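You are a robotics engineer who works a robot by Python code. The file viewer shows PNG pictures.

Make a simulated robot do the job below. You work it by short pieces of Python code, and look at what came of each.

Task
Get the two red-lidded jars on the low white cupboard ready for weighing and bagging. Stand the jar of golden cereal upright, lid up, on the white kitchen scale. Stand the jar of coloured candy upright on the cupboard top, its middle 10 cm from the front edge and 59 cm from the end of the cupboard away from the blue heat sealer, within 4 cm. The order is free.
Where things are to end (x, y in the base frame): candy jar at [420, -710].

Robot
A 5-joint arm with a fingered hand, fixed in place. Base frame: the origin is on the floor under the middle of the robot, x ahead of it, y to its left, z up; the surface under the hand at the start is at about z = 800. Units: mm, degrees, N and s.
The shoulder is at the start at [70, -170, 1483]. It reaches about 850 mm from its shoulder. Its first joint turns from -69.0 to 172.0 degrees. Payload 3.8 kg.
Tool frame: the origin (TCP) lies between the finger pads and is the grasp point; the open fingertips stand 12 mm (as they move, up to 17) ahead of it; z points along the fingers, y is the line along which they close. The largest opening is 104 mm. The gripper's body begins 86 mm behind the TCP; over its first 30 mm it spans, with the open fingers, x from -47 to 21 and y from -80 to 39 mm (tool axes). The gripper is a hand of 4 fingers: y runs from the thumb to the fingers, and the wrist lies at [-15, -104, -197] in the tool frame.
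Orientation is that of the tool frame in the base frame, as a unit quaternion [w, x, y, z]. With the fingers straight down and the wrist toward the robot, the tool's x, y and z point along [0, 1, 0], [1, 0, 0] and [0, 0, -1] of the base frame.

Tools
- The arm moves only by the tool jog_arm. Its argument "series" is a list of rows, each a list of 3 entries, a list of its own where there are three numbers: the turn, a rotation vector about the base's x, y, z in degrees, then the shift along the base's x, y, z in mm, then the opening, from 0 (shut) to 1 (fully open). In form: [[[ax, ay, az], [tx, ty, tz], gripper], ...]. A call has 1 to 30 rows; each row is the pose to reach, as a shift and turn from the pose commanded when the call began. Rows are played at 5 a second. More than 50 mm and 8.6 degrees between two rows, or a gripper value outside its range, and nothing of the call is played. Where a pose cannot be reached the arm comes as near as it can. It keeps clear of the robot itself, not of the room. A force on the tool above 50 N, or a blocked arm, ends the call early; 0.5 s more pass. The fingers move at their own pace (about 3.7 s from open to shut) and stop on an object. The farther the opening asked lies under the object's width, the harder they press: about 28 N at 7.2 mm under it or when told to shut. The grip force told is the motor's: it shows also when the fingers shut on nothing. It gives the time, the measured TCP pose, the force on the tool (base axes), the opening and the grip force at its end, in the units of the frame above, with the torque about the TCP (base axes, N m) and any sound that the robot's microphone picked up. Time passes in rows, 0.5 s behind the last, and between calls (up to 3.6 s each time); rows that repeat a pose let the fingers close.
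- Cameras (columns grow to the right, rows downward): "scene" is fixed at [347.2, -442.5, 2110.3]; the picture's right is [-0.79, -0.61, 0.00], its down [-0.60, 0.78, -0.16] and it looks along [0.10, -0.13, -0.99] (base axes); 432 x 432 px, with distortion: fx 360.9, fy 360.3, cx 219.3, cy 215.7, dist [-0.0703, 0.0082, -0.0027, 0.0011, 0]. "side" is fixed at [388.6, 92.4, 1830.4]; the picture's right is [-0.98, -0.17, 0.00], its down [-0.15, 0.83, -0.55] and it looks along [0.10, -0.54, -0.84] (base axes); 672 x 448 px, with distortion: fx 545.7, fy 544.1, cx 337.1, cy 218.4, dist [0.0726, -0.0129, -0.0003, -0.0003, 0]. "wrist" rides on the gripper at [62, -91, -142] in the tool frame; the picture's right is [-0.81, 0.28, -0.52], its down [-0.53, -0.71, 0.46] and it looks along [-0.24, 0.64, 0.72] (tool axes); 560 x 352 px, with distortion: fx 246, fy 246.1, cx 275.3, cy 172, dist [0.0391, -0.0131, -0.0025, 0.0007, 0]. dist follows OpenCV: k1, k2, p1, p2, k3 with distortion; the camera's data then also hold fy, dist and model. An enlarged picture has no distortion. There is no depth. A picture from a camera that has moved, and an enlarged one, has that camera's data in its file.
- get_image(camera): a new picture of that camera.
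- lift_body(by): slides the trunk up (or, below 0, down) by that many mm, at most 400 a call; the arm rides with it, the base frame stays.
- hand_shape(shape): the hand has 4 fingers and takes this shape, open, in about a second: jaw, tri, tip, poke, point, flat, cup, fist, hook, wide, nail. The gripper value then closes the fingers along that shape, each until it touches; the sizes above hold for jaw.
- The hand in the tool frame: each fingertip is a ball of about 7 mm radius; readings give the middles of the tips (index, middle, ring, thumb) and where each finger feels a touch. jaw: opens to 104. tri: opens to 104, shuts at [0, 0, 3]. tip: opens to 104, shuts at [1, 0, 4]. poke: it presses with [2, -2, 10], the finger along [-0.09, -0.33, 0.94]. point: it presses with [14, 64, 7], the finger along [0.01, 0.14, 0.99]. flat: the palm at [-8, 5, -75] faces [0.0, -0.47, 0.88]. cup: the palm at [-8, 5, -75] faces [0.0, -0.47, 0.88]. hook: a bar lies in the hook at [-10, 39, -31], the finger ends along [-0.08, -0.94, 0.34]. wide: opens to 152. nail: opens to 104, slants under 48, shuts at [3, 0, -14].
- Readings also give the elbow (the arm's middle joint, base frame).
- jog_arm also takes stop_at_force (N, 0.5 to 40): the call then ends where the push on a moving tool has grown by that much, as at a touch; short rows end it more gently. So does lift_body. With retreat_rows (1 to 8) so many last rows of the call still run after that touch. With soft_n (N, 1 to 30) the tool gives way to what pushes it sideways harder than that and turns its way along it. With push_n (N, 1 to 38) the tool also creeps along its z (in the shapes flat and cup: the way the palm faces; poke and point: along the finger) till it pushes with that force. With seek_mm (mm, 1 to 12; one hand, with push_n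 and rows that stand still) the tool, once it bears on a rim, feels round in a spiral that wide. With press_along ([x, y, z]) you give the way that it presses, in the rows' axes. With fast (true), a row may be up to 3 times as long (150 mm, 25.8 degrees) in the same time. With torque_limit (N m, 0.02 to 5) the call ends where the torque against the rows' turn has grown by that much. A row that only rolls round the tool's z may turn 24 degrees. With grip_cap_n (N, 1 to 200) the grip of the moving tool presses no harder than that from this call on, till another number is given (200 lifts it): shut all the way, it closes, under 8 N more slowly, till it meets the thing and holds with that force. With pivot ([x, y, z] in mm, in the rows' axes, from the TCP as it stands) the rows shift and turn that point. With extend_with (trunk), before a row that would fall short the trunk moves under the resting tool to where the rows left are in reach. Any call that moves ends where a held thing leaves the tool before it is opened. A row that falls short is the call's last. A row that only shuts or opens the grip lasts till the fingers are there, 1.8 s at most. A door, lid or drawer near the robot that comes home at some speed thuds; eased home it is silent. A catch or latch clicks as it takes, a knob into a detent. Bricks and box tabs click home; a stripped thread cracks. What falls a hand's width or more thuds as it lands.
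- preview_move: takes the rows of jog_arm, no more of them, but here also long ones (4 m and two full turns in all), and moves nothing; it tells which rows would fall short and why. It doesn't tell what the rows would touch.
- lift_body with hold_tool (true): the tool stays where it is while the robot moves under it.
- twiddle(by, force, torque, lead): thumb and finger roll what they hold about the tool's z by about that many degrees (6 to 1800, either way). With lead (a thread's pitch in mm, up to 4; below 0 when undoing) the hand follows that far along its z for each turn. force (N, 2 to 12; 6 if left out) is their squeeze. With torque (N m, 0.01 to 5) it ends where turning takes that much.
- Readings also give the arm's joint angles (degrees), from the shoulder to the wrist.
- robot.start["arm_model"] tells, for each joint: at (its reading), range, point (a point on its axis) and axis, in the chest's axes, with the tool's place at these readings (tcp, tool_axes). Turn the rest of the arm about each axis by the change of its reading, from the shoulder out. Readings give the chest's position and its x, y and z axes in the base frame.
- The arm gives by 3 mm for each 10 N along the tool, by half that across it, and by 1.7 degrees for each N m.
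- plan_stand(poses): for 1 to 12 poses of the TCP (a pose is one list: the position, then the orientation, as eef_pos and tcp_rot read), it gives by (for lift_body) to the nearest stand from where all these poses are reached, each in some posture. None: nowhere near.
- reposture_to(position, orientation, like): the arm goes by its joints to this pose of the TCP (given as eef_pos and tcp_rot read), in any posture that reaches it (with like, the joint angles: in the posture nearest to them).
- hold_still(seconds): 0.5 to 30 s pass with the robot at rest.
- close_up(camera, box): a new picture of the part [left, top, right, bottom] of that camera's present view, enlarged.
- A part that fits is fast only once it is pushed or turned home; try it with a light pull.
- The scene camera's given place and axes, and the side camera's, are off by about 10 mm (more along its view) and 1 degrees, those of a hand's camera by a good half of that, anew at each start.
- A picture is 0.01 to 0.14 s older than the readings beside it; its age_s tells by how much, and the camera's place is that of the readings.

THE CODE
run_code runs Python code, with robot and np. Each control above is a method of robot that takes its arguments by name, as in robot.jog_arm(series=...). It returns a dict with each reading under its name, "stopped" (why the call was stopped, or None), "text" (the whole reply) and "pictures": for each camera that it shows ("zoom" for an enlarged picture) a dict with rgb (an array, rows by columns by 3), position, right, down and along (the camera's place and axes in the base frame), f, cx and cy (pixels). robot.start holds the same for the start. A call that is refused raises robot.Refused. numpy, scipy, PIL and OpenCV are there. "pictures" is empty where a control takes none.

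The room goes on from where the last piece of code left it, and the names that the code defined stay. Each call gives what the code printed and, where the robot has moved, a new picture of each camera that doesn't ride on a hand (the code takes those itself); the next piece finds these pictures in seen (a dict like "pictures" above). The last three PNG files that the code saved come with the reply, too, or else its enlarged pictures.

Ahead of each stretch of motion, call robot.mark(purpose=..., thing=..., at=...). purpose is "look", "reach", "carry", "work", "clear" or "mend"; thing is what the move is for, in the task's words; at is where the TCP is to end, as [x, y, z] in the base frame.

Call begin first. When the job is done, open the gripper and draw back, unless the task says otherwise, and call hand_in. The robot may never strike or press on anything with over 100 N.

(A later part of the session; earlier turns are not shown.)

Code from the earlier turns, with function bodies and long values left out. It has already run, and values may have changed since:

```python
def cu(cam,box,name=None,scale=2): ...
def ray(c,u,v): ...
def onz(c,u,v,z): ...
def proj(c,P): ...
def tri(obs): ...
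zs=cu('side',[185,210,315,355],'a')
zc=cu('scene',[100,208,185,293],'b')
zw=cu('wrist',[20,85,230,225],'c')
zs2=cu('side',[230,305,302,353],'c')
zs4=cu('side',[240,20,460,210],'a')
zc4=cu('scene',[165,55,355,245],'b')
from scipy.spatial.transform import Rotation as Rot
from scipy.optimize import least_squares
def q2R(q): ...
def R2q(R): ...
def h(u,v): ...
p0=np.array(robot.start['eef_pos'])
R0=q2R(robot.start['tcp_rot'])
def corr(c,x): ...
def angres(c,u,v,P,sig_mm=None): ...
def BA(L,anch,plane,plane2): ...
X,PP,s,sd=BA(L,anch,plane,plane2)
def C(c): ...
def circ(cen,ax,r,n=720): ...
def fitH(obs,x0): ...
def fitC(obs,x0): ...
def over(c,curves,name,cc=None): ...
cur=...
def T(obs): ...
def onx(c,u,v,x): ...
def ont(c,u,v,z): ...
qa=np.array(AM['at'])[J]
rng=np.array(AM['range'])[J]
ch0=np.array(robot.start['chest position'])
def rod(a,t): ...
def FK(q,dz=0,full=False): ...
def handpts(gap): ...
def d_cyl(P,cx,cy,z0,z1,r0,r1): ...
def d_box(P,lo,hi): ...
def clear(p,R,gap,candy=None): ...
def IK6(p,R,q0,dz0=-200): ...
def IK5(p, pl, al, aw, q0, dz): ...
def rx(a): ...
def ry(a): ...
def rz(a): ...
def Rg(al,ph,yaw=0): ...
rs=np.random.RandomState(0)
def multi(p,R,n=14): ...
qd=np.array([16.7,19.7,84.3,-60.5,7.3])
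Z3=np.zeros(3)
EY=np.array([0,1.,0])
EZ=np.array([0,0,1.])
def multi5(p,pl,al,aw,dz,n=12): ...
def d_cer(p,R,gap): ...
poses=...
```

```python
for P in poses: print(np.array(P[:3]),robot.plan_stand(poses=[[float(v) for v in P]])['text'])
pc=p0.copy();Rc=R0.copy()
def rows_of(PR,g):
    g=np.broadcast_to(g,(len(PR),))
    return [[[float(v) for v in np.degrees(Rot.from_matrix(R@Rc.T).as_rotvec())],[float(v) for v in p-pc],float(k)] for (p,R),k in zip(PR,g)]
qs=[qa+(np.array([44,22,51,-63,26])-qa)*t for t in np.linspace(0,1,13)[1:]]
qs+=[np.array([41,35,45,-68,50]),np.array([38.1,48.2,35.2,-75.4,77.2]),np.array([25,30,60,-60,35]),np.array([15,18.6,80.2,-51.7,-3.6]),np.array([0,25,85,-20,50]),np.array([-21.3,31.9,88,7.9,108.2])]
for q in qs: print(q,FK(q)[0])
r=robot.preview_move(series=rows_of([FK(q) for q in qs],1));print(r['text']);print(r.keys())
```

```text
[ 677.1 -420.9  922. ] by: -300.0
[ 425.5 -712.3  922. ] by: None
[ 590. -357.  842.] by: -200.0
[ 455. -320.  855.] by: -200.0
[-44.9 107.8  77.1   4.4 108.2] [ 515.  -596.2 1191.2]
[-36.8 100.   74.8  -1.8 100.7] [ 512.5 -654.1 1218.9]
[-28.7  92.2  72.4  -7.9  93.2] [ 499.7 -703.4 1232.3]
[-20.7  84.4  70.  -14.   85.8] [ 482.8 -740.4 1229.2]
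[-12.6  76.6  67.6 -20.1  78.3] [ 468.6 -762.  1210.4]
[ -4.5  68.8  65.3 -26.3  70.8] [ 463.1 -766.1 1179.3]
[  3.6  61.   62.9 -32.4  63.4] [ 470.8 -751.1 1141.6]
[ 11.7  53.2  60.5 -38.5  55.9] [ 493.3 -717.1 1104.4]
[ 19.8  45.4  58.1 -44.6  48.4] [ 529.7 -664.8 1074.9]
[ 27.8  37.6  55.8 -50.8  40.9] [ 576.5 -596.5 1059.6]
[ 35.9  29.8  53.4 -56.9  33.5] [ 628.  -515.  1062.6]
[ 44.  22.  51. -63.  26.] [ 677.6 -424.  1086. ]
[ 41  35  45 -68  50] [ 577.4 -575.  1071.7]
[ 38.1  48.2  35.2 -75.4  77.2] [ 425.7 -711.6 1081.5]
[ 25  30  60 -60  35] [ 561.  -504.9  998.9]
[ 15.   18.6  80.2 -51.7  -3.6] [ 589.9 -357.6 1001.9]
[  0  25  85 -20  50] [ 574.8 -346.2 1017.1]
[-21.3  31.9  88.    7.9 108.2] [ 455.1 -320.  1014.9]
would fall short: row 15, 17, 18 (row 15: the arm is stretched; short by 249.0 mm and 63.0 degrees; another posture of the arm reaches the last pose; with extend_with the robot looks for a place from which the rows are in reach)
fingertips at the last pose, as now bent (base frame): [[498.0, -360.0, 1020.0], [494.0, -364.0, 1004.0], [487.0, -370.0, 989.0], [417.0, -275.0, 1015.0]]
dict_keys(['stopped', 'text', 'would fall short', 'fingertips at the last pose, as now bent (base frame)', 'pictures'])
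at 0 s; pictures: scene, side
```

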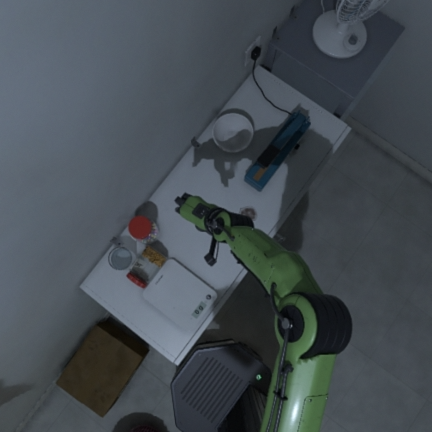

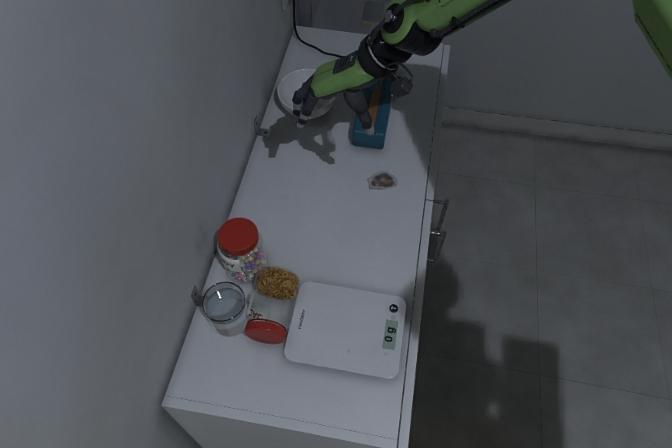

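```python
from scipy.interpolate import CubicSpline
DZ=-160.
def geo(qA,qB,dz,N=12,wr=120,wq=1.2):
    def f(x):
        Q=np.vstack([qA,x.reshape(-1,5),qB]);F=[FK(q,dz) for q in Q];r=[]
        for i in range(N):
            r+=list(F[i+1][0]-F[i][0])+list(wr*Rot.from_matrix(F[i+1][1]@F[i][1].T).as_rotvec())+list(wq*(Q[i+1]-Q[i]))
        return r
    x0=np.linspace(qA,qB,N+1)[1:-1].ravel()
    s=least_squares(f,x0,bounds=(np.tile(rng[:,0]+6,N-1),np.tile(rng[:,1]-8,N-1)),max_nfev=40)
    return np.vstack([qA,s.x.reshape(-1,5),qB])
def timeit(Q,dz,vp=35,vr=6.5,vq=8,ease=.2,n=None):
    cs=CubicSpline(np.linspace(0,1,len(Q)),Q);t=np.linspace(0,1,300);D=cs(t);F=[FK(q,dz) for q in D]
    c=[0]+[max(np.linalg.norm(F[i+1][0]-F[i][0])/vp,np.degrees(Rot.from_matrix(F[i+1][1]@F[i][1].T).magnitude())/vr,np.abs(D[i+1]-D[i]).max()/vq) for i in range(299)]
    c=np.cumsum(c)
    if n is None: n=int(np.ceil(c[-1]/(1-ease)))
    tt=np.linspace(0,1,1001);v=np.minimum(1,np.minimum(tt,1-tt)/ease);sv=np.cumsum(v);sv/=sv[-1]
    return cs(np.interp(np.interp(np.arange(1,n+1)/n,tt,sv)*c[-1],c,t))
def steps(PR):
    A=[(pc,Rc)]+list(PR)
    return len(PR),round(max(np.linalg.norm(A[i+1][0]-A[i][0]) for i in range(len(PR))),1),round(max(np.degrees(Rot.from_matrix(A[i+1][1]@A[i][1].T).magnitude()) for i in range(len(PR))),1)
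PL=np.array([-6,0,0.])
qpre,e=IK5(np.array([673.4,-425.6,965]),PL,-EZ,EZ,np.array([44,22,51,-63,26.]),DZ);print(qpre,e)
Q=geo(qa,qpre,0)
Q1=timeit(Q,0)
for q in Q1:
    a,R,ps,_=FK(q,0,True);print(q,a,ps[2],R[:,2].round(2).tolist(),clear(a,R,104)['wall'])
PR1=[FK(q,0) for q in Q1];print(steps(PR1))
print(robot.preview_move(series=rows_of(PR1,1))['text'])
```

```text
[ 44.8  22.6  57.5 -70.7  27. ] 1.2999999565721542e-05
[-52.2 114.8  80.3   9.5 115. ] [ 502.2 -532.5 1154.1] [ 201.1 -477.4 1547. ] [0.01, -0.0, -1.0] 174.0
[-49.9 112.3  82.7   6.7 113.1] [ 501.2 -530.7 1156. ] [ 187.8 -483.5 1543.2] [0.06, 0.0, -1.0] 175.8
[-46.1 107.7  86.2   2.4 109.5] [ 499.7 -527.6 1158.7] [ 165.2 -492.7 1533.2] [0.13, 0.0, -0.99] 178.8
[-40.7 100.7  90.4  -3.1 104.1] [ 498.9 -523.1 1161.6] [ 133.9 -502.9 1511.5] [0.22, -0.0, -0.97] 182.4
[-35.   92.8  93.8  -8.3  97.7] [ 500.2 -518.1 1163.1] [ 104.1 -508.4 1479.7] [0.32, -0.01, -0.95] 184.6
[-29.4  84.9  96.2 -12.9  91.2] [ 504.3 -513.2 1162.7] [  81.3 -507.4 1442.2] [0.39, -0.03, -0.92] 184.0
[-23.9  77.   97.8 -17.4  84.5] [ 511.3 -507.7 1160.8] [  66.4 -500.1 1401.2] [0.46, -0.05, -0.89] 178.9
[-18.3  69.1  98.8 -22.3  77.5] [ 521.2 -501.7 1157.7] [  60.4 -486.4 1358.7] [0.5, -0.08, -0.86] 170.8
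[-12.3  61.2  99.1 -27.8  70.1] [ 534.4 -494.7 1153.6] [  64.3 -466.8 1316.8] [0.52, -0.12, -0.84] 159.4
[ -5.8  53.3  98.6 -34.2  62.4] [ 551.  -486.5 1148.7] [  79.4 -441.5 1278.1] [0.52, -0.16, -0.84] 144.0
[  1.5  45.6  96.9 -41.5  54.5] [ 571.  -477.  1143.4] [ 106.4 -412.1 1246.6] [0.48, -0.19, -0.86] 124.6
[  9.4  38.9  93.6 -49.3  47.1] [ 593.1 -466.7 1138.1] [ 142.9 -382.5 1227.2] [0.42, -0.2, -0.89] 102.4
[ 17.3  33.5  88.6 -56.4  40.8] [ 614.6 -456.4 1133.7] [ 183.  -356.8 1221.7] [0.33, -0.18, -0.93] 80.2
[ 25.2  29.3  81.9 -62.4  35.7] [ 634.8 -446.2 1130.1] [ 223.1 -335.6 1227.8] [0.24, -0.14, -0.96] 59.3
[ 32.5  26.3  74.  -66.8  31.8] [ 652.2 -436.8 1127.5] [ 258.9 -319.7 1242.2] [0.14, -0.09, -0.98] 41.6
[ 38.2  24.4  66.8 -69.2  29.3] [ 664.6 -429.4 1126.1] [ 285.  -309.3 1258.4] [0.07, -0.05, -1.0] 29.1
[ 42.   23.3  61.6 -70.2  27.9] [ 672.  -424.6 1125.4] [ 300.9 -303.5 1271. ] [0.03, -0.02, -1.0] 21.8
[ 44.1  22.7  58.5 -70.6  27.2] [ 675.9 -421.8 1125.1] [ 309.5 -300.6 1278.7] [0.01, -0.01, -1.0] 17.9
[ 44.8  22.6  57.5 -70.7  27. ] [ 677.1 -420.9 1125. ] [ 312.2 -299.7 1281.3] [-0.0, -0.0, -1.0] 16.7
(19, np.float64(24.9), np.float64(6.4))
every row is in reach
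fingertips at the last pose, as now bent (base frame): [[726.0, -452.0, 1122.0], [716.0, -466.0, 1121.0], [706.0, -479.0, 1125.0], [631.0, -384.0, 1123.0]]
at 0 s; pictures: scene, side
```

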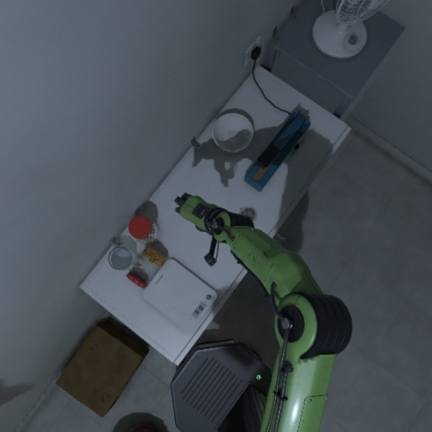

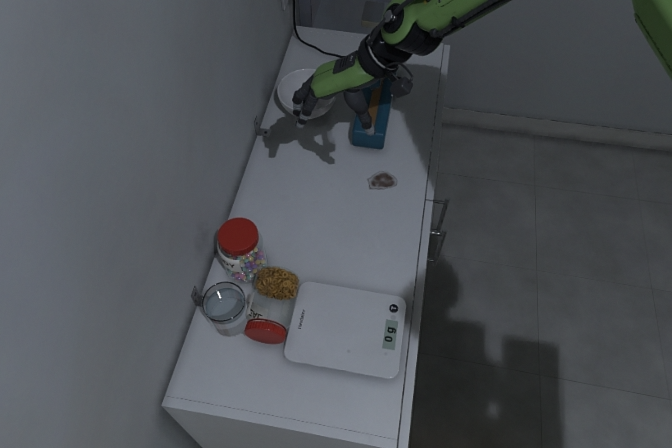

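```python
def show(r):
    print('\n'.join(l for l in r['text'].split('\n') if not l.startswith(('chest axes','shape'))))
def go(PR,g,**kw):
    global pc,Rc,last
    r=robot.jog_arm(series=rows_of(PR,g),**kw);last=r
    if r['stopped'] is None: pc,Rc=PR[-1][0].copy(),PR[-1][1].copy()
    else: pc,Rc=np.array(r['eef_pos']),q2R(r['tcp_rot'])
    show(r);print('err',np.array(r['eef_pos'])-PR[-1][0],np.degrees(Rot.from_matrix(q2R(r['tcp_rot'])@PR[-1][1].T).as_rotvec()))
    return r
Q1=timeit(Q,0,vq=7);PR1=[FK(q,0) for q in Q1]
robot.mark(purpose='reach',thing='jar of coloured candy',at=[677,-421,923])
r=go(PR1,np.linspace(1,.95,len(PR1)))
zw6=cu('wrist',[0,0,560,352],'a');zw6['cam']='wrist'
over(zw6,cur,'a')
```

```text
clock: 4.9
eef_pos: [675.6, -419.9, 1126.1]
tcp_rot: [0.0, 0.899, 0.437, -0.001]
contact_force: [-0.4, -0.4, -0.2]
wrist_torque: [0.0, -0.01, 0.02]
finger_gap: 95.3
gripper_force: 0.0
fingertips: [[5.9, 56.3, 4.0], [-10.7, 55.4, 4.3], [-27.2, 57.3, -0.1], [0.3, -57.3, 1.4]]
joint angles: [44.9, 22.5, 0.0, 57.5, 0.0, -70.8, 26.7]
elbow: [312.6, -299.6, 1281.8]
joints allow a turn about the tool's z of: [0.0, 0.0]
trunk travel left (down, up): [-935.0, 5.0]
chest position: [0.4, -0.0, 1482.9]
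err [-1.5  1.   1.1] [-0.   0.1  0.3]
at 5 s; pictures: scene, side, a.png
```

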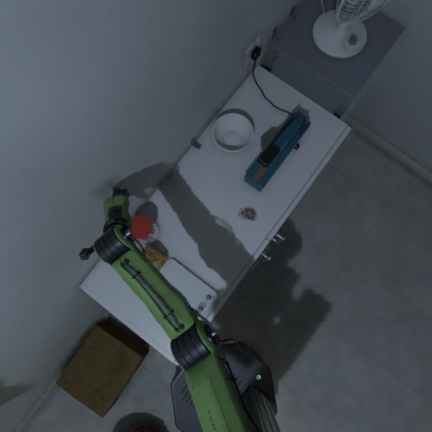

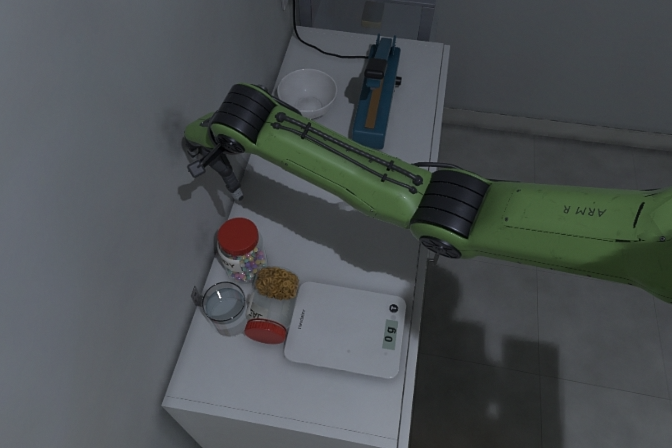

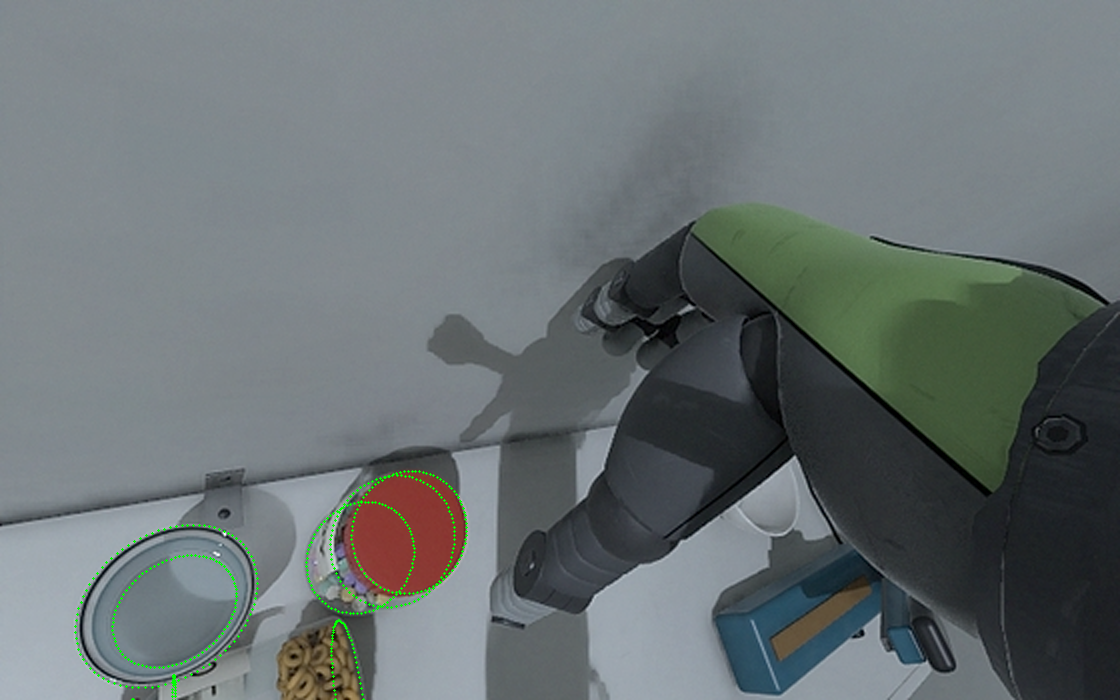

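```python
zw7=cu('wrist',[30,220,245,352],'a');zw7['cam']='wrist'
over(zw7,cur+[np.array([PP[k] for k in ('scrT','scrW','br1','br2','r1','r2')])],'b')
def chain(P,pl,al,aw,q0,dz):
    Q=[];q=q0
    for p in P:
        q,e=IK5(np.array(p,float),pl,al,aw,q,dz);Q.append(q)
        if e>.5: print('IK err',p,e)
    return np.array(Q)
Qc=chain([[673,-425,923],[668,-430,945],[640,-470,965],[600,-520,975],[560,-570,975],[520,-615,975],[480,-655,970],[445,-688,960],[420,-710,945],[420,-710,920],[420,-710,970]],PL,-EZ,EZ,qpre,DZ)
print(Qc)
qg=np.array([15,18.6,80.2,-51.7,-3.6]);qp=np.array([-21.3,31.9,88,7.9,108.2])
QQ=np.vstack([Qc,np.linspace(Qc[-1],qg,9)[1:],np.linspace(qg,qp,12)[1:]])
print(robot.preview_move(series=rows_of([FK(q,0) for q in QQ],1))['text'])
```

```text
[[ 43.5  21.7  51.5 -63.1  26.5]
 [ 43.2  22.8  56.1 -68.   28. ]
 [ 41.3  27.2  61.3 -74.2  34.8]
 [ 38.7  32.7  64.3 -79.7  44.6]
 [ 37.1  37.7  62.7 -82.7  54.2]
 [ 36.7  42.   58.9 -85.2  63.1]
 [ 37.1  45.5  52.8 -86.2  71. ]
 [ 38.1  47.9  45.1 -84.4  76.1]
 [ 39.   49.2  38.1 -80.4  78.1]
 [ 38.1  48.2  34.9 -74.9  77.1]
 [ 40.   50.3  40.9 -85.2  78.5]]
every row is in reach
fingertips at the last pose, as now bent (base frame): [[497.0, -358.0, 1020.0], [492.0, -362.0, 1004.0], [486.0, -369.0, 990.0], [418.0, -276.0, 1015.0]]
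at 5 s; pictures: scene, side, a.png, b.png
```

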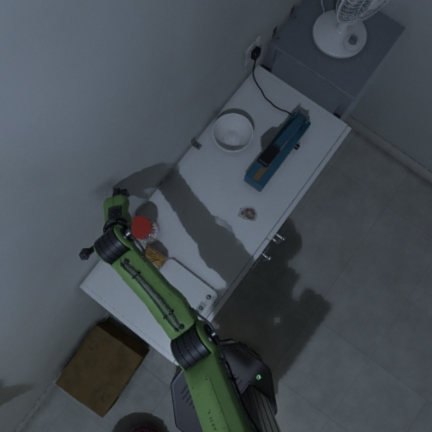

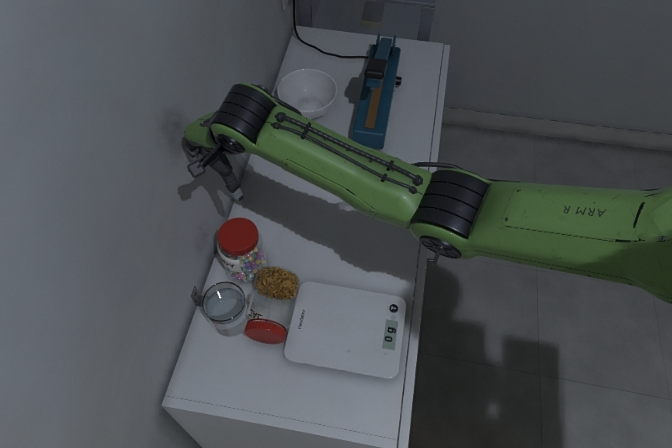

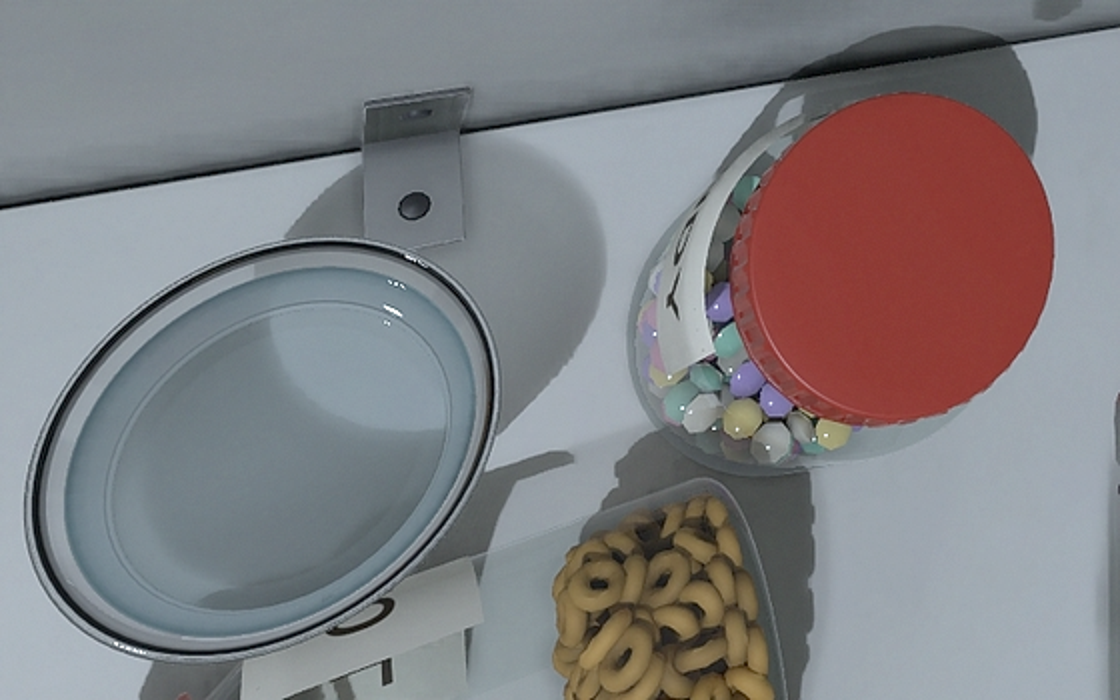

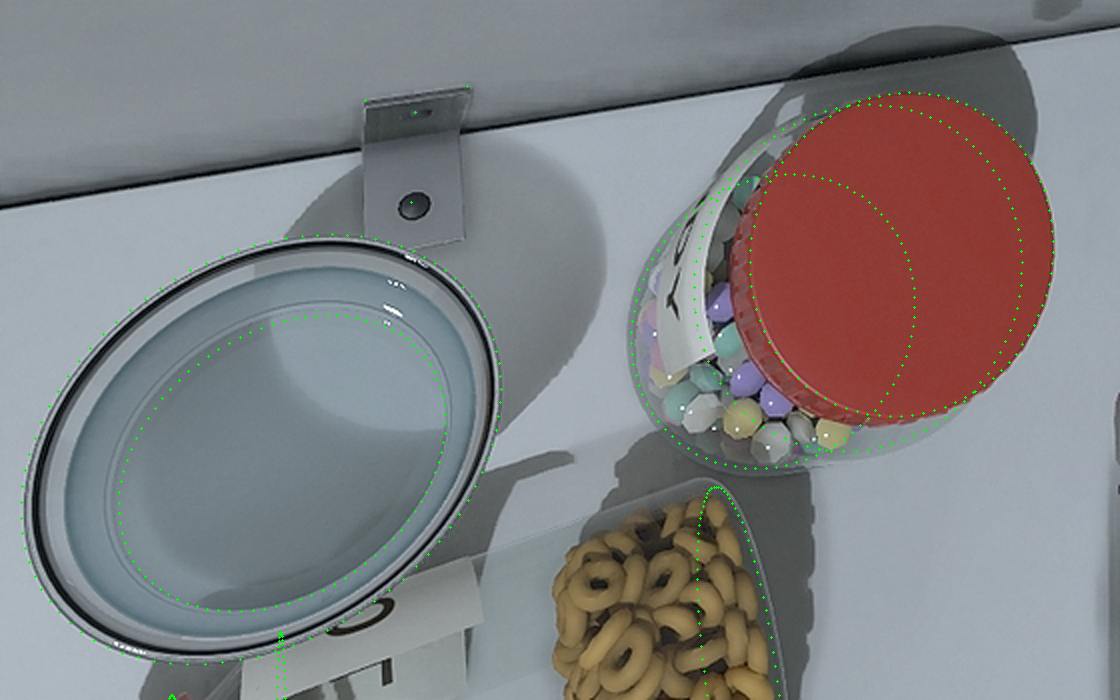

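```python
r=robot.lift_body(by=-160);show(r)
assert r['stopped'] is None
DZ=r['chest position'][2]-ch0[2];pc=pc+[0,0,-160];print(DZ)
Q=chain([[674,-426,z] for z in (958,946,934,926,922)],PL,-EZ,EZ,qpre,DZ)
PR=[FK(q,DZ) for q in Q];print(steps(PR))
r=go(PR,.95)
zw8=cu('wrist',[130,110,430,350],'a');zw8['cam']='wrist'
zs7=cu('side',[180,180,310,300],'b')
```

```text
clock: 7.4
eef_pos: [676.7, -421.6, 965.4]
tcp_rot: [0.001, 0.9, 0.436, -0.001]
contact_force: [-0.2, 0.4, -1.0]
wrist_torque: [0.01, 0.01, 0.0]
finger_gap: 95.3
gripper_force: 0.0
fingertips: [[5.9, 56.3, 4.0], [-10.7, 55.4, 4.3], [-27.2, 57.3, -0.1], [0.3, -57.3, 1.4]]
joint angles: [44.9, 22.6, 0.0, 57.5, 0.0, -70.8, 26.7]
elbow: [309.3, -299.9, 1124.7]
trunk travel left (down, up): [-775.0, 165.0]
chest position: [0.8, -0.3, 1323.3]
-159.60000000000014
(5, np.float64(12.0), np.float64(0.4))
clock: 8.7
eef_pos: [677.9, -421.9, 922.7]
tcp_rot: [0.0, 0.894, 0.448, -0.002]
contact_force: [0.2, 0.5, 0.4]
wrist_torque: [0.03, 0.02, -0.01]
finger_gap: 95.3
gripper_force: 0.1
fingertips: [[5.9, 56.3, 4.0], [-10.7, 55.4, 4.3], [-27.2, 57.3, -0.1], [0.3, -57.3, 1.4]]
joint angles: [44.1, 21.8, 0.0, 50.3, 0.0, -62.7, 26.1]
elbow: [308.5, -298.1, 1118.0]
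joints allow a turn about the tool's z of: [0.0, 0.0]
trunk travel left (down, up): [-775.0, 165.0]
chest position: [1.1, -0.5, 1323.3]
err [ 0.3 -0.7  0.7] [-0.1  0.2  0.3]
at 9 s; pictures: scene, side, a.png, b.png
```

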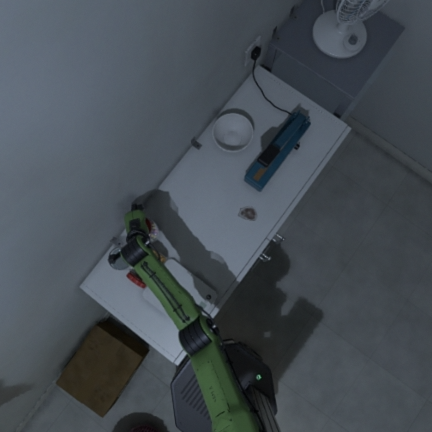

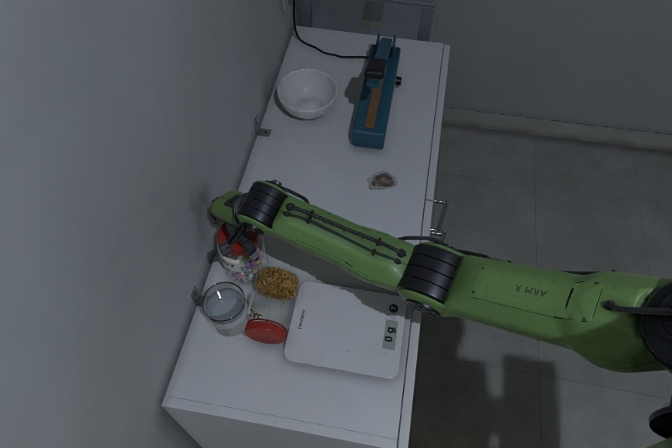

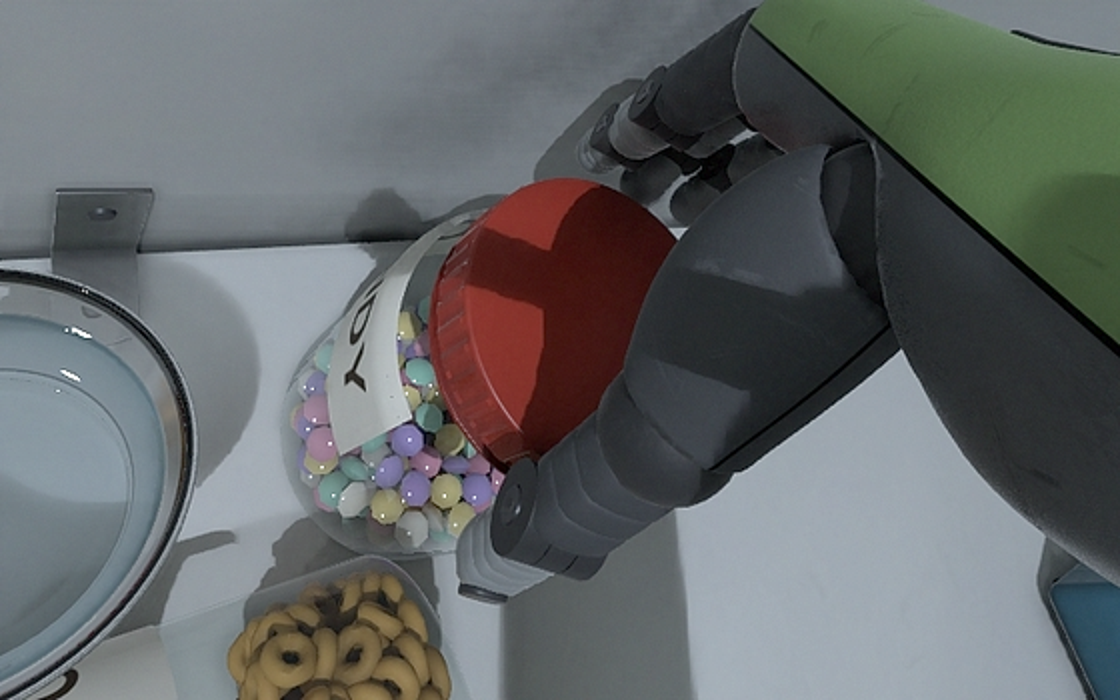

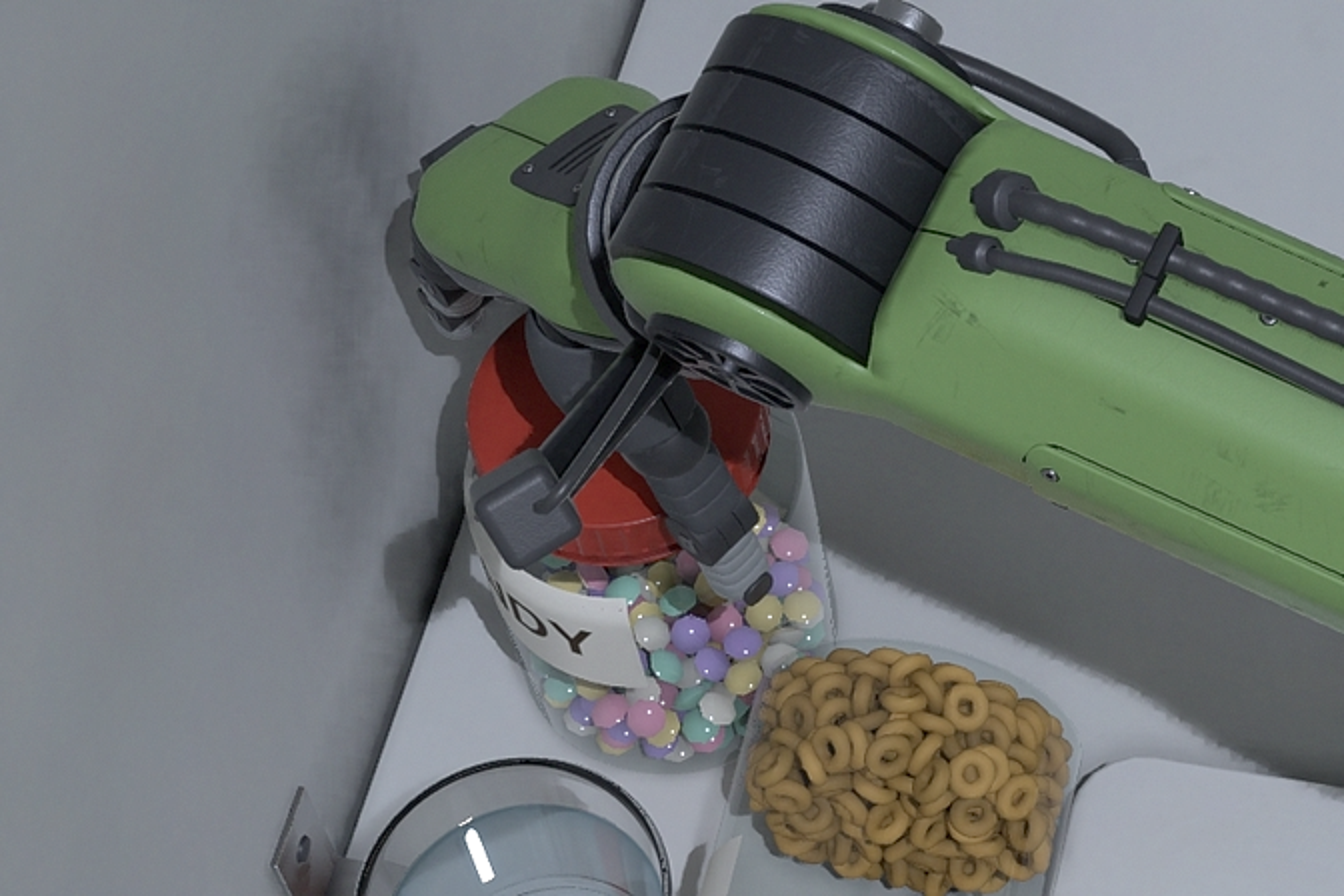

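```python
r=go([(pc,Rc)]*2,.6)
zw9=cu('wrist',[130,110,430,350],'a');zw9['cam']='wrist'
over(zw9,cur,'a')
```

```text
clock: 10.2
eef_pos: [676.7, -421.2, 922.8]
tcp_rot: [0.0, 0.894, 0.448, -0.001]
contact_force: [-0.5, 0.4, -0.1]
mean force: [-0.21, 0.03, 0.07]
wrist_torque: [-0.05, -0.06, 0.03]
finger_gap: 64.7
gripper_force: 19.4
fingertips: [[7.4, 42.0, 3.8], [-10.8, 43.1, 3.2], [-28.0, 37.1, 0.6], [0.0, -41.1, 3.3]]
touch: [[5.2, 38.0, 4.3], [-12.0, 39.0, 4.1], [-25.5, 32.9, -0.3], [1.6, -35.6, 3.2]]
joint angles: [43.9, 21.8, 0.0, 50.8, 0.0, -62.8, 26.2]
elbow: [306.8, -297.1, 1117.1]
joints allow a turn about the tool's z of: [0.0, 0.0]
trunk travel left (down, up): [-775.0, 165.0]
chest position: [1.2, -0.5, 1323.3]
err [-0.9  0.   0.8] [-0.1  0.1  0.3]
at 10 s; pictures: scene, side, a.png
```

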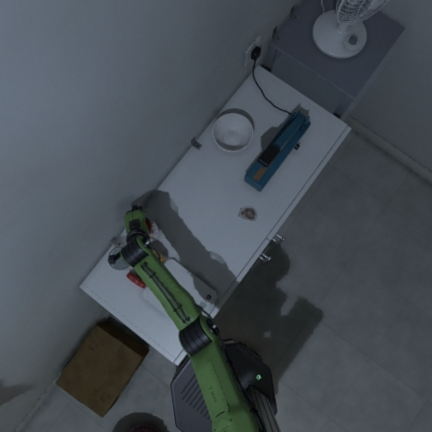

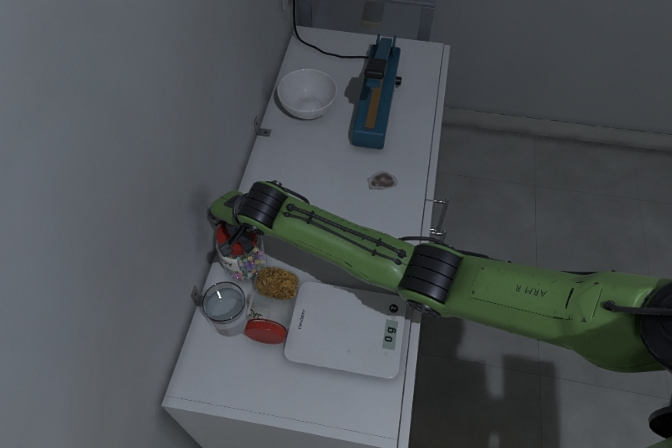

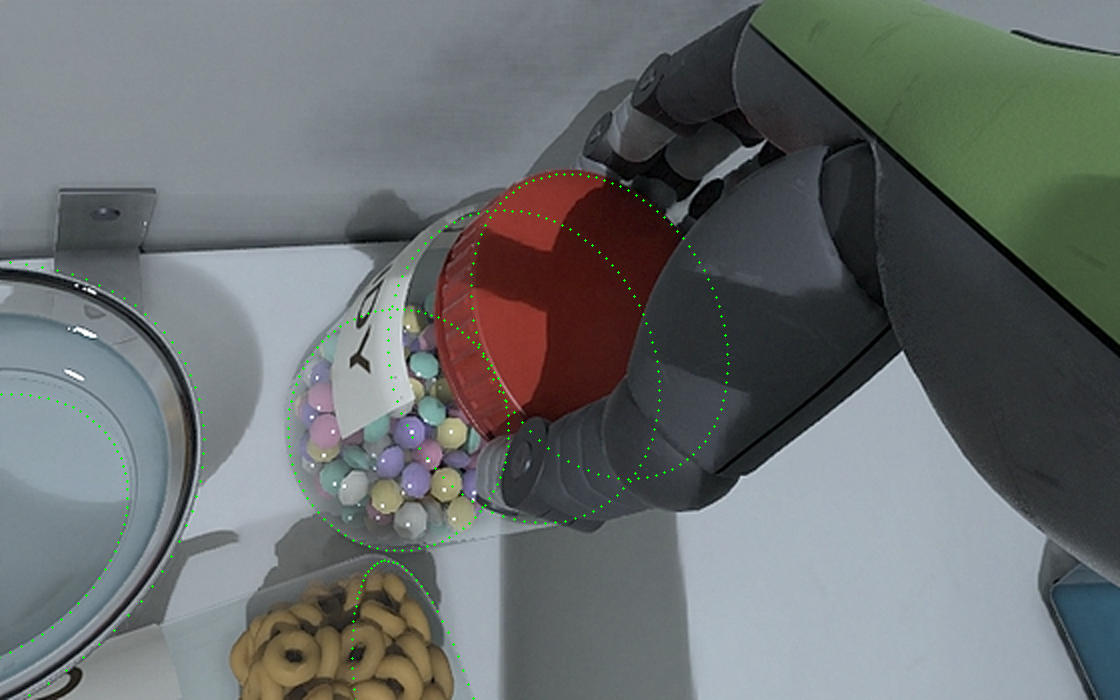

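```python
robot.mark(purpose='carry',thing='jar of coloured candy',at=[426,-712,923])
qn=Q[-1]
Q=chain([[674,-426,924],[674,-426.5,931],[674,-428,941],[673,-432,950],[671,-438,956]],PL,-EZ,EZ,qn,DZ)
PR=[FK(q,DZ) for q in Q];print(steps(PR))
r=go(PR,.5)
zw9=cu('wrist',[130,110,430,350],'a');zw9['cam']='wrist'
```

```text
(5, np.float64(10.1), np.float64(1.1))
clock: 11.6
eef_pos: [674.9, -434.8, 957.1]
tcp_rot: [-0.001, 0.906, 0.424, -0.001]
contact_force: [0.5, -0.4, -1.5]
wrist_torque: [0.02, 0.02, -0.03]
finger_gap: 62.4
gripper_force: 27.7
fingertips: [[7.4, 42.0, 3.8], [-11.9, 42.6, 4.2], [-28.0, 37.1, 0.6], [0.0, -41.1, 3.3]]
touch: [[4.8, 38.0, 3.7], [-12.1, 38.8, 3.4], [-26.2, 32.9, 0.5], [0.8, -36.2, 3.0]]
joint angles: [45.1, 23.4, 0.0, 54.9, 0.0, -68.9, 27.6]
elbow: [310.9, -304.3, 1124.7]
joints allow a turn about the tool's z of: [0.0, 0.0]
trunk travel left (down, up): [-775.0, 165.0]
chest position: [0.5, -0.2, 1323.1]
err [ 0.1 -1.4  1.1] [ 0.1  0.2 -0. ]
at 12 s; pictures: scene, side, a.png
```

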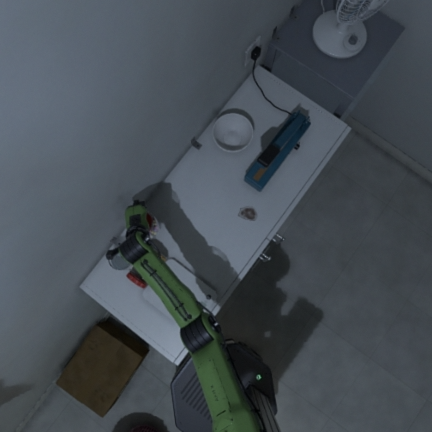

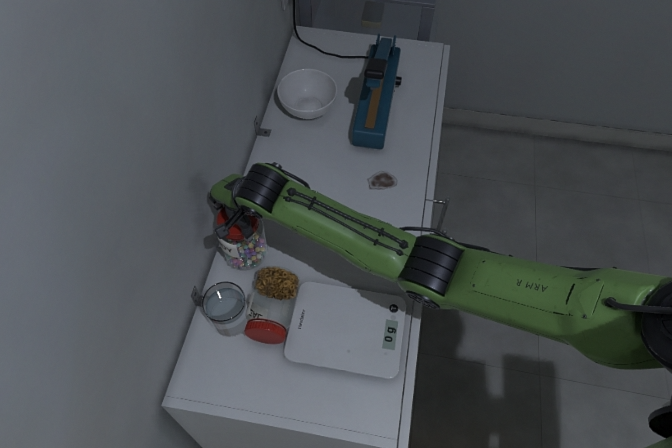

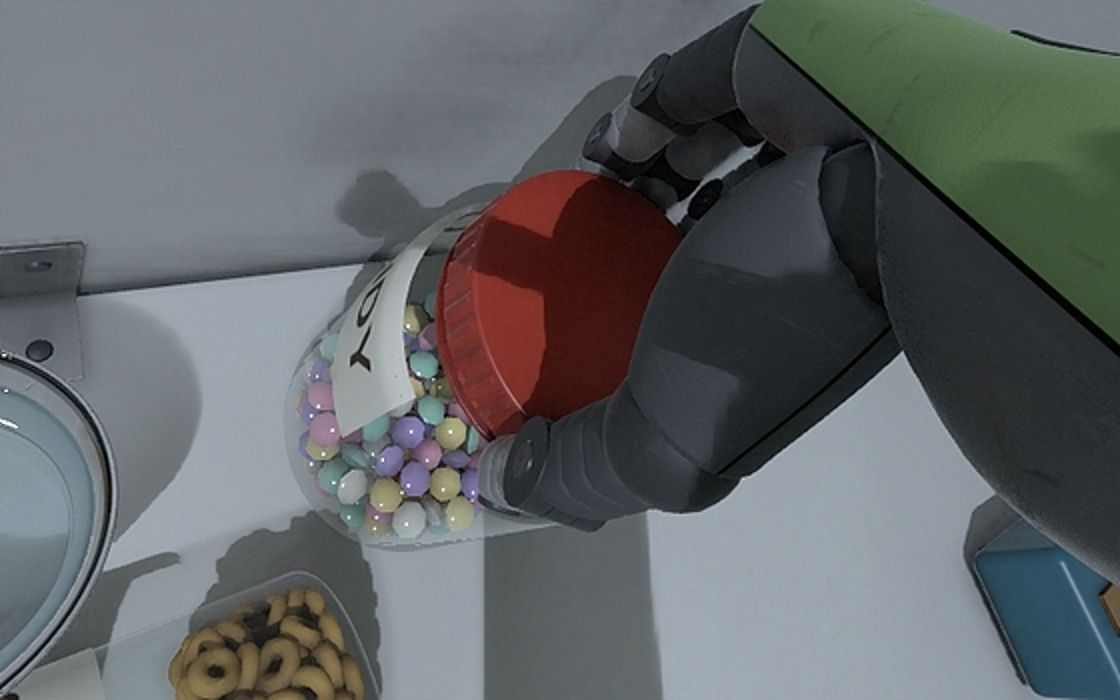

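```python
W=chain([[671,-438,956],[655,-472,962],[620,-518,965],[578,-563,966],[535,-605,965],[492,-646,962],[452,-682,957],[426,-705,945],[420,-710,928]],PL,-EZ,EZ,Q[-1],DZ)
Q=timeit(W,DZ,vp=32,vr=6)
PR=[FK(q,DZ) for q in Q];print(steps(PR), min(p[2] for p,R in PR), max(np.degrees(np.arccos(min(1,-R[2,2]))) for p,R in PR))
t=robot.preview_move(series=rows_of(PR,.5))['text'];print(t)
assert 'every row' in t
r=go(PR,.5)
assert r['stopped'] is None
Q=chain([[420,-710,z] for z in (925.5,923.5,922,920.5,919.5)],PL,-EZ,EZ,Q[-1],DZ)
r=go([FK(q,DZ) for q in Q],.5,stop_at_force=3)
zw9=cu('wrist',[130,110,430,350],'a');zw9['cam']='wrist'
```

```text
(17, np.float64(30.7), np.float64(5.8)) 927.9999999999998 0.0
every row is in reach
fingertips at the last pose, as now bent (base frame): [[418.0, -754.0, 925.0], [400.0, -749.0, 925.0], [386.0, -739.0, 929.0], [440.0, -674.0, 926.0]]
clock: 15.8
eef_pos: [426.2, -712.4, 927.3]
tcp_rot: [-0.001, 0.986, -0.169, -0.002]
contact_force: [-0.9, -0.3, -2.9]
wrist_torque: [0.05, 0.0, 0.0]
finger_gap: 62.4
gripper_force: 27.7
fingertips: [[6.7, 40.8, 4.3], [-11.1, 43.2, 3.7], [-28.0, 37.1, 0.6], [0.4, -41.4, 2.4]]
touch: [[5.3, 38.4, 4.0], [-11.0, 38.5, 3.7], [-25.6, 32.3, -0.6], [-0.1, -35.8, 2.8]]
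joint angles: [38.5, 48.5, 0.0, 36.0, 0.0, -77.0, 77.3]
elbow: [230.1, -424.9, 1163.9]
joints allow a turn about the tool's z of: [0.0, 0.0]
trunk travel left (down, up): [-775.0, 165.0]
chest position: [0.5, -0.3, 1323.1]
err [ 0.5 -0.4 -0.7] [0.2 0.2 0. ]
clock: 17.6
eef_pos: [426.1, -712.4, 921.3]
tcp_rot: [0.001, 0.987, -0.16, 0.001]
contact_force: [0.2, 0.3, -1.1]
wrist_torque: [0.04, 0.02, -0.02]
finger_gap: 62.4
gripper_force: 27.9
fingertips: [[5.9, 40.6, 4.8], [-11.1, 43.2, 3.7], [-27.8, 36.3, -0.2], [0.4, -41.4, 2.4]]
touch: [[4.9, 37.7, 3.1], [-11.4, 39.5, 4.4], [-25.9, 32.1, 0.0], [0.2, -35.4, 2.4]]
joint angles: [38.1, 48.3, 0.0, 35.4, 0.0, -75.3, 77.0]
elbow: [232.5, -421.4, 1162.0]
joints allow a turn about the tool's z of: [0.0, 0.0]
trunk travel left (down, up): [-775.0, 165.0]
chest position: [0.3, 0.1, 1323.0]
stopped in row 5: the force on the tool changed by as much as was asked; the commanded pose now lies on the row's line, as far along as the tool got
err [ 0.4 -0.5  1.8] [-0.1 -0.1 -0. ]
at 18 s; pictures: scene, side, a.png
```

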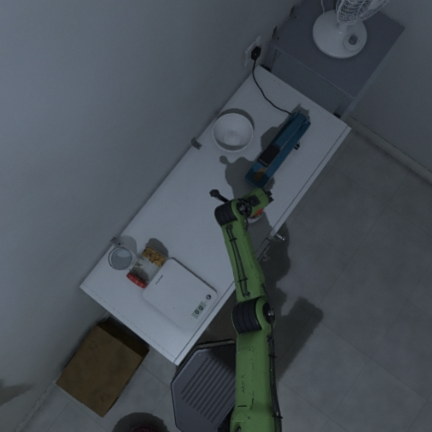

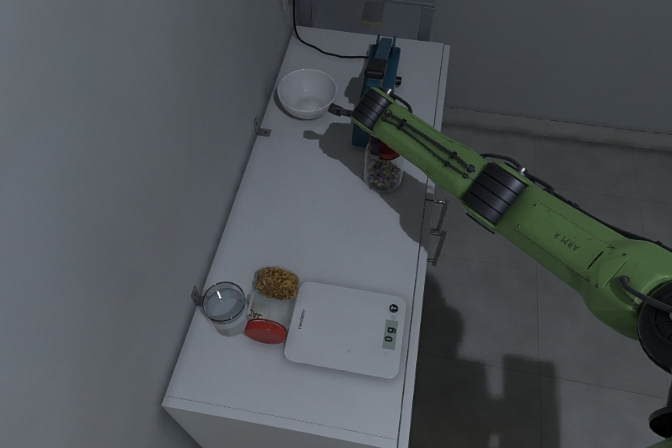

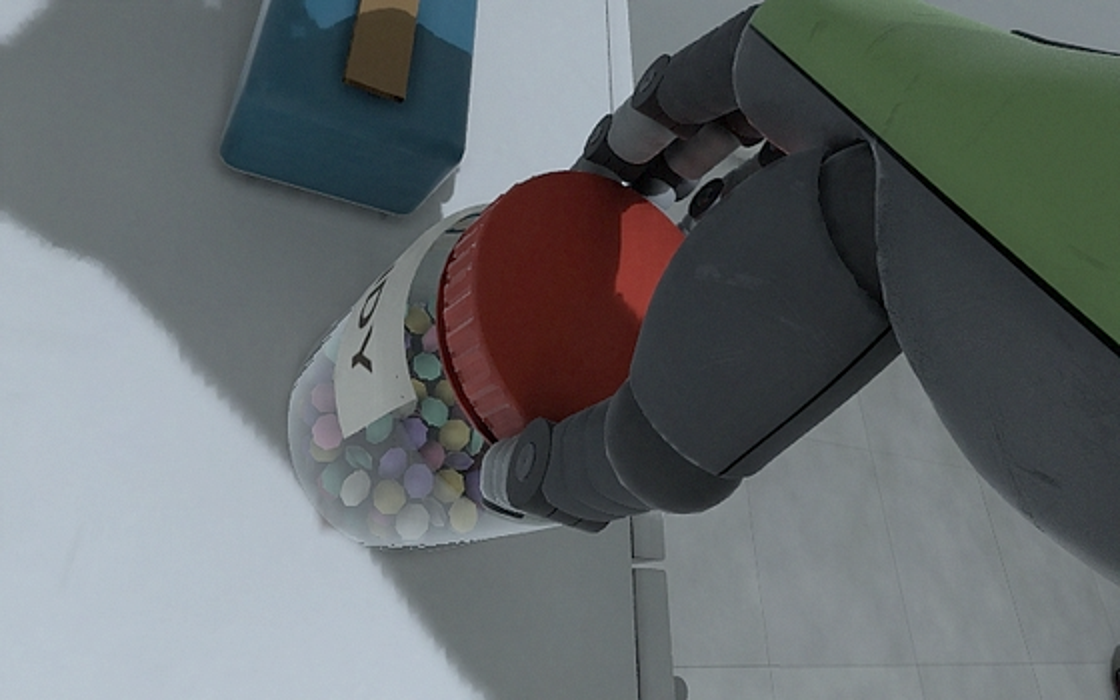

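```python
sil=[(zw7,470,559),(zw7,680,482),(zc,318,585),(zc,466,380),(zc,523,738),(zc,682,528),(zs,645,645),(zs,712,390),(zs,922,700),(zs,978,460),(zw,385,263),(zw,650,408),(zw,212,498),(zw,495,632),(zs2,290,170),(zs2,1145,340)]
def f(x):
    a=np.array([np.sin(x[2]),np.cos(x[2]),0]);P=np.array([x[0],-330,x[1]]);r=[]
    for c,u,v in sil:
        o,d=ray(C(c),*h(u,v));n=np.cross(a,d);r.append(abs((P-o)@n)/np.linalg.norm(n)-x[3])
    return r
s=least_squares(f,[590,842,0,43.5]);print(s.x,np.degrees(s.x[2]),s.fun)
cx,cz=s.x[:2];ax=np.array([np.sin(s.x[2]),np.cos(s.x[2]),0]);c0=np.array([cx,-330,cz])
zc6=cu('scene',[112,230,184,302]);zc6['cam']='scene'
zs8=cu('side',[200,258,320,350]);zs8['cam']='side'
cur2=[circ(c0+ax*65.3,ax,37.8,90),circ(c0+ax*33,ax,s.x[3],90),circ(c0-ax*58,ax,s.x[3],90),circ(c0-ax*64,ax,39,90)]
over(zc6,cur2,'a');over(zs8,cur2,'b');over(zw7,cur2,'c')
for ph in (0,3,6):
  for yaw in (4,0,-4):
    q,e=IK5(np.array([cx,-357,cz]),Z3,EY,Rg(0,ph,yaw)[:,1],qg,DZ);a,R=FK(q,DZ)
    tp=a+np.array([[6,50,4],[-11,50,4],[-28,50,0],[0,-50,2]])@R.T
    print(ph,yaw,round(np.degrees(np.arctan2(-R[1,2],R[1,0])),1),clear(a,R,104),d_cer(a,R,104),tp.round().tolist())
```

```text
[590.9 840.   -0.   44.4] -1.3798593801352168 [-1.  -0.4  0.4  1.9 -1.   0.4 -0.2  0.  -0.8  0.6 -0.8 -0.4  0.6 -0.2  0.3  0.6]
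0 4 23.8 {'glass': -1.5, 'scale': 11.7, 'table': 28.8, 'wall': 84.9, 'sealer': 433.0} -2.2 [[641.0, -350.0, 834.0], [642.0, -365.0, 841.0], [643.0, -379.0, 851.0], [541.0, -361.0, 838.0]]
0 0 21.0 {'glass': 2.7, 'scale': 11.6, 'table': 29.1, 'wall': 85.1, 'sealer': 437.2} -0.5 [[641.0, -353.0, 834.0], [641.0, -369.0, 840.0], [641.0, -383.0, 850.0], [541.0, -358.0, 838.0]]
0 -4 18.3 {'glass': 4.2, 'scale': 11.6, 'table': 29.3, 'wall': 85.7, 'sealer': 439.0} 0.6 [[641.0, -356.0, 834.0], [640.0, -372.0, 840.0], [639.0, -387.0, 849.0], [541.0, -354.0, 838.0]]
3 4 23.6 {'glass': -0.4, 'scale': 8.5, 'table': 28.0, 'wall': 85.8, 'sealer': 433.0} -2.3 [[641.0, -350.0, 837.0], [641.0, -365.0, 843.0], [642.0, -379.0, 854.0], [541.0, -361.0, 836.0]]
3 0 20.8 {'glass': 4.2, 'scale': 8.5, 'table': 28.0, 'wall': 86.0, 'sealer': 437.2} -0.6 [[641.0, -353.0, 837.0], [641.0, -369.0, 843.0], [640.0, -383.0, 853.0], [541.0, -358.0, 836.0]]
3 -4 18.1 {'glass': 6.1, 'scale': 8.5, 'table': 28.0, 'wall': 86.6, 'sealer': 438.6} 0.6 [[641.0, -356.0, 837.0], [640.0, -372.0, 842.0], [638.0, -387.0, 851.0], [541.0, -354.0, 835.0]]
6 4 23.1 {'glass': 0.7, 'scale': 5.4, 'table': 24.9, 'wall': 86.8, 'sealer': 433.1} -2.3 [[641.0, -350.0, 839.0], [641.0, -365.0, 846.0], [641.0, -379.0, 856.0], [542.0, -361.0, 833.0]]
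6 0 20.4 {'glass': 5.5, 'scale': 5.4, 'table': 24.9, 'wall': 87.0, 'sealer': 437.3} -0.7 [[641.0, -353.0, 839.0], [641.0, -369.0, 845.0], [640.0, -383.0, 855.0], [541.0, -358.0, 833.0]]
6 -4 17.8 {'glass': 7.8, 'scale': 5.3, 'table': 24.8, 'wall': 87.6, 'sealer': 437.0} 0.4 [[641.0, -356.0, 840.0], [640.0, -372.0, 845.0], [638.0, -387.0, 854.0], [541.0, -354.0, 833.0]]
at 18 s; pictures: a.png, b.png, c.png
```

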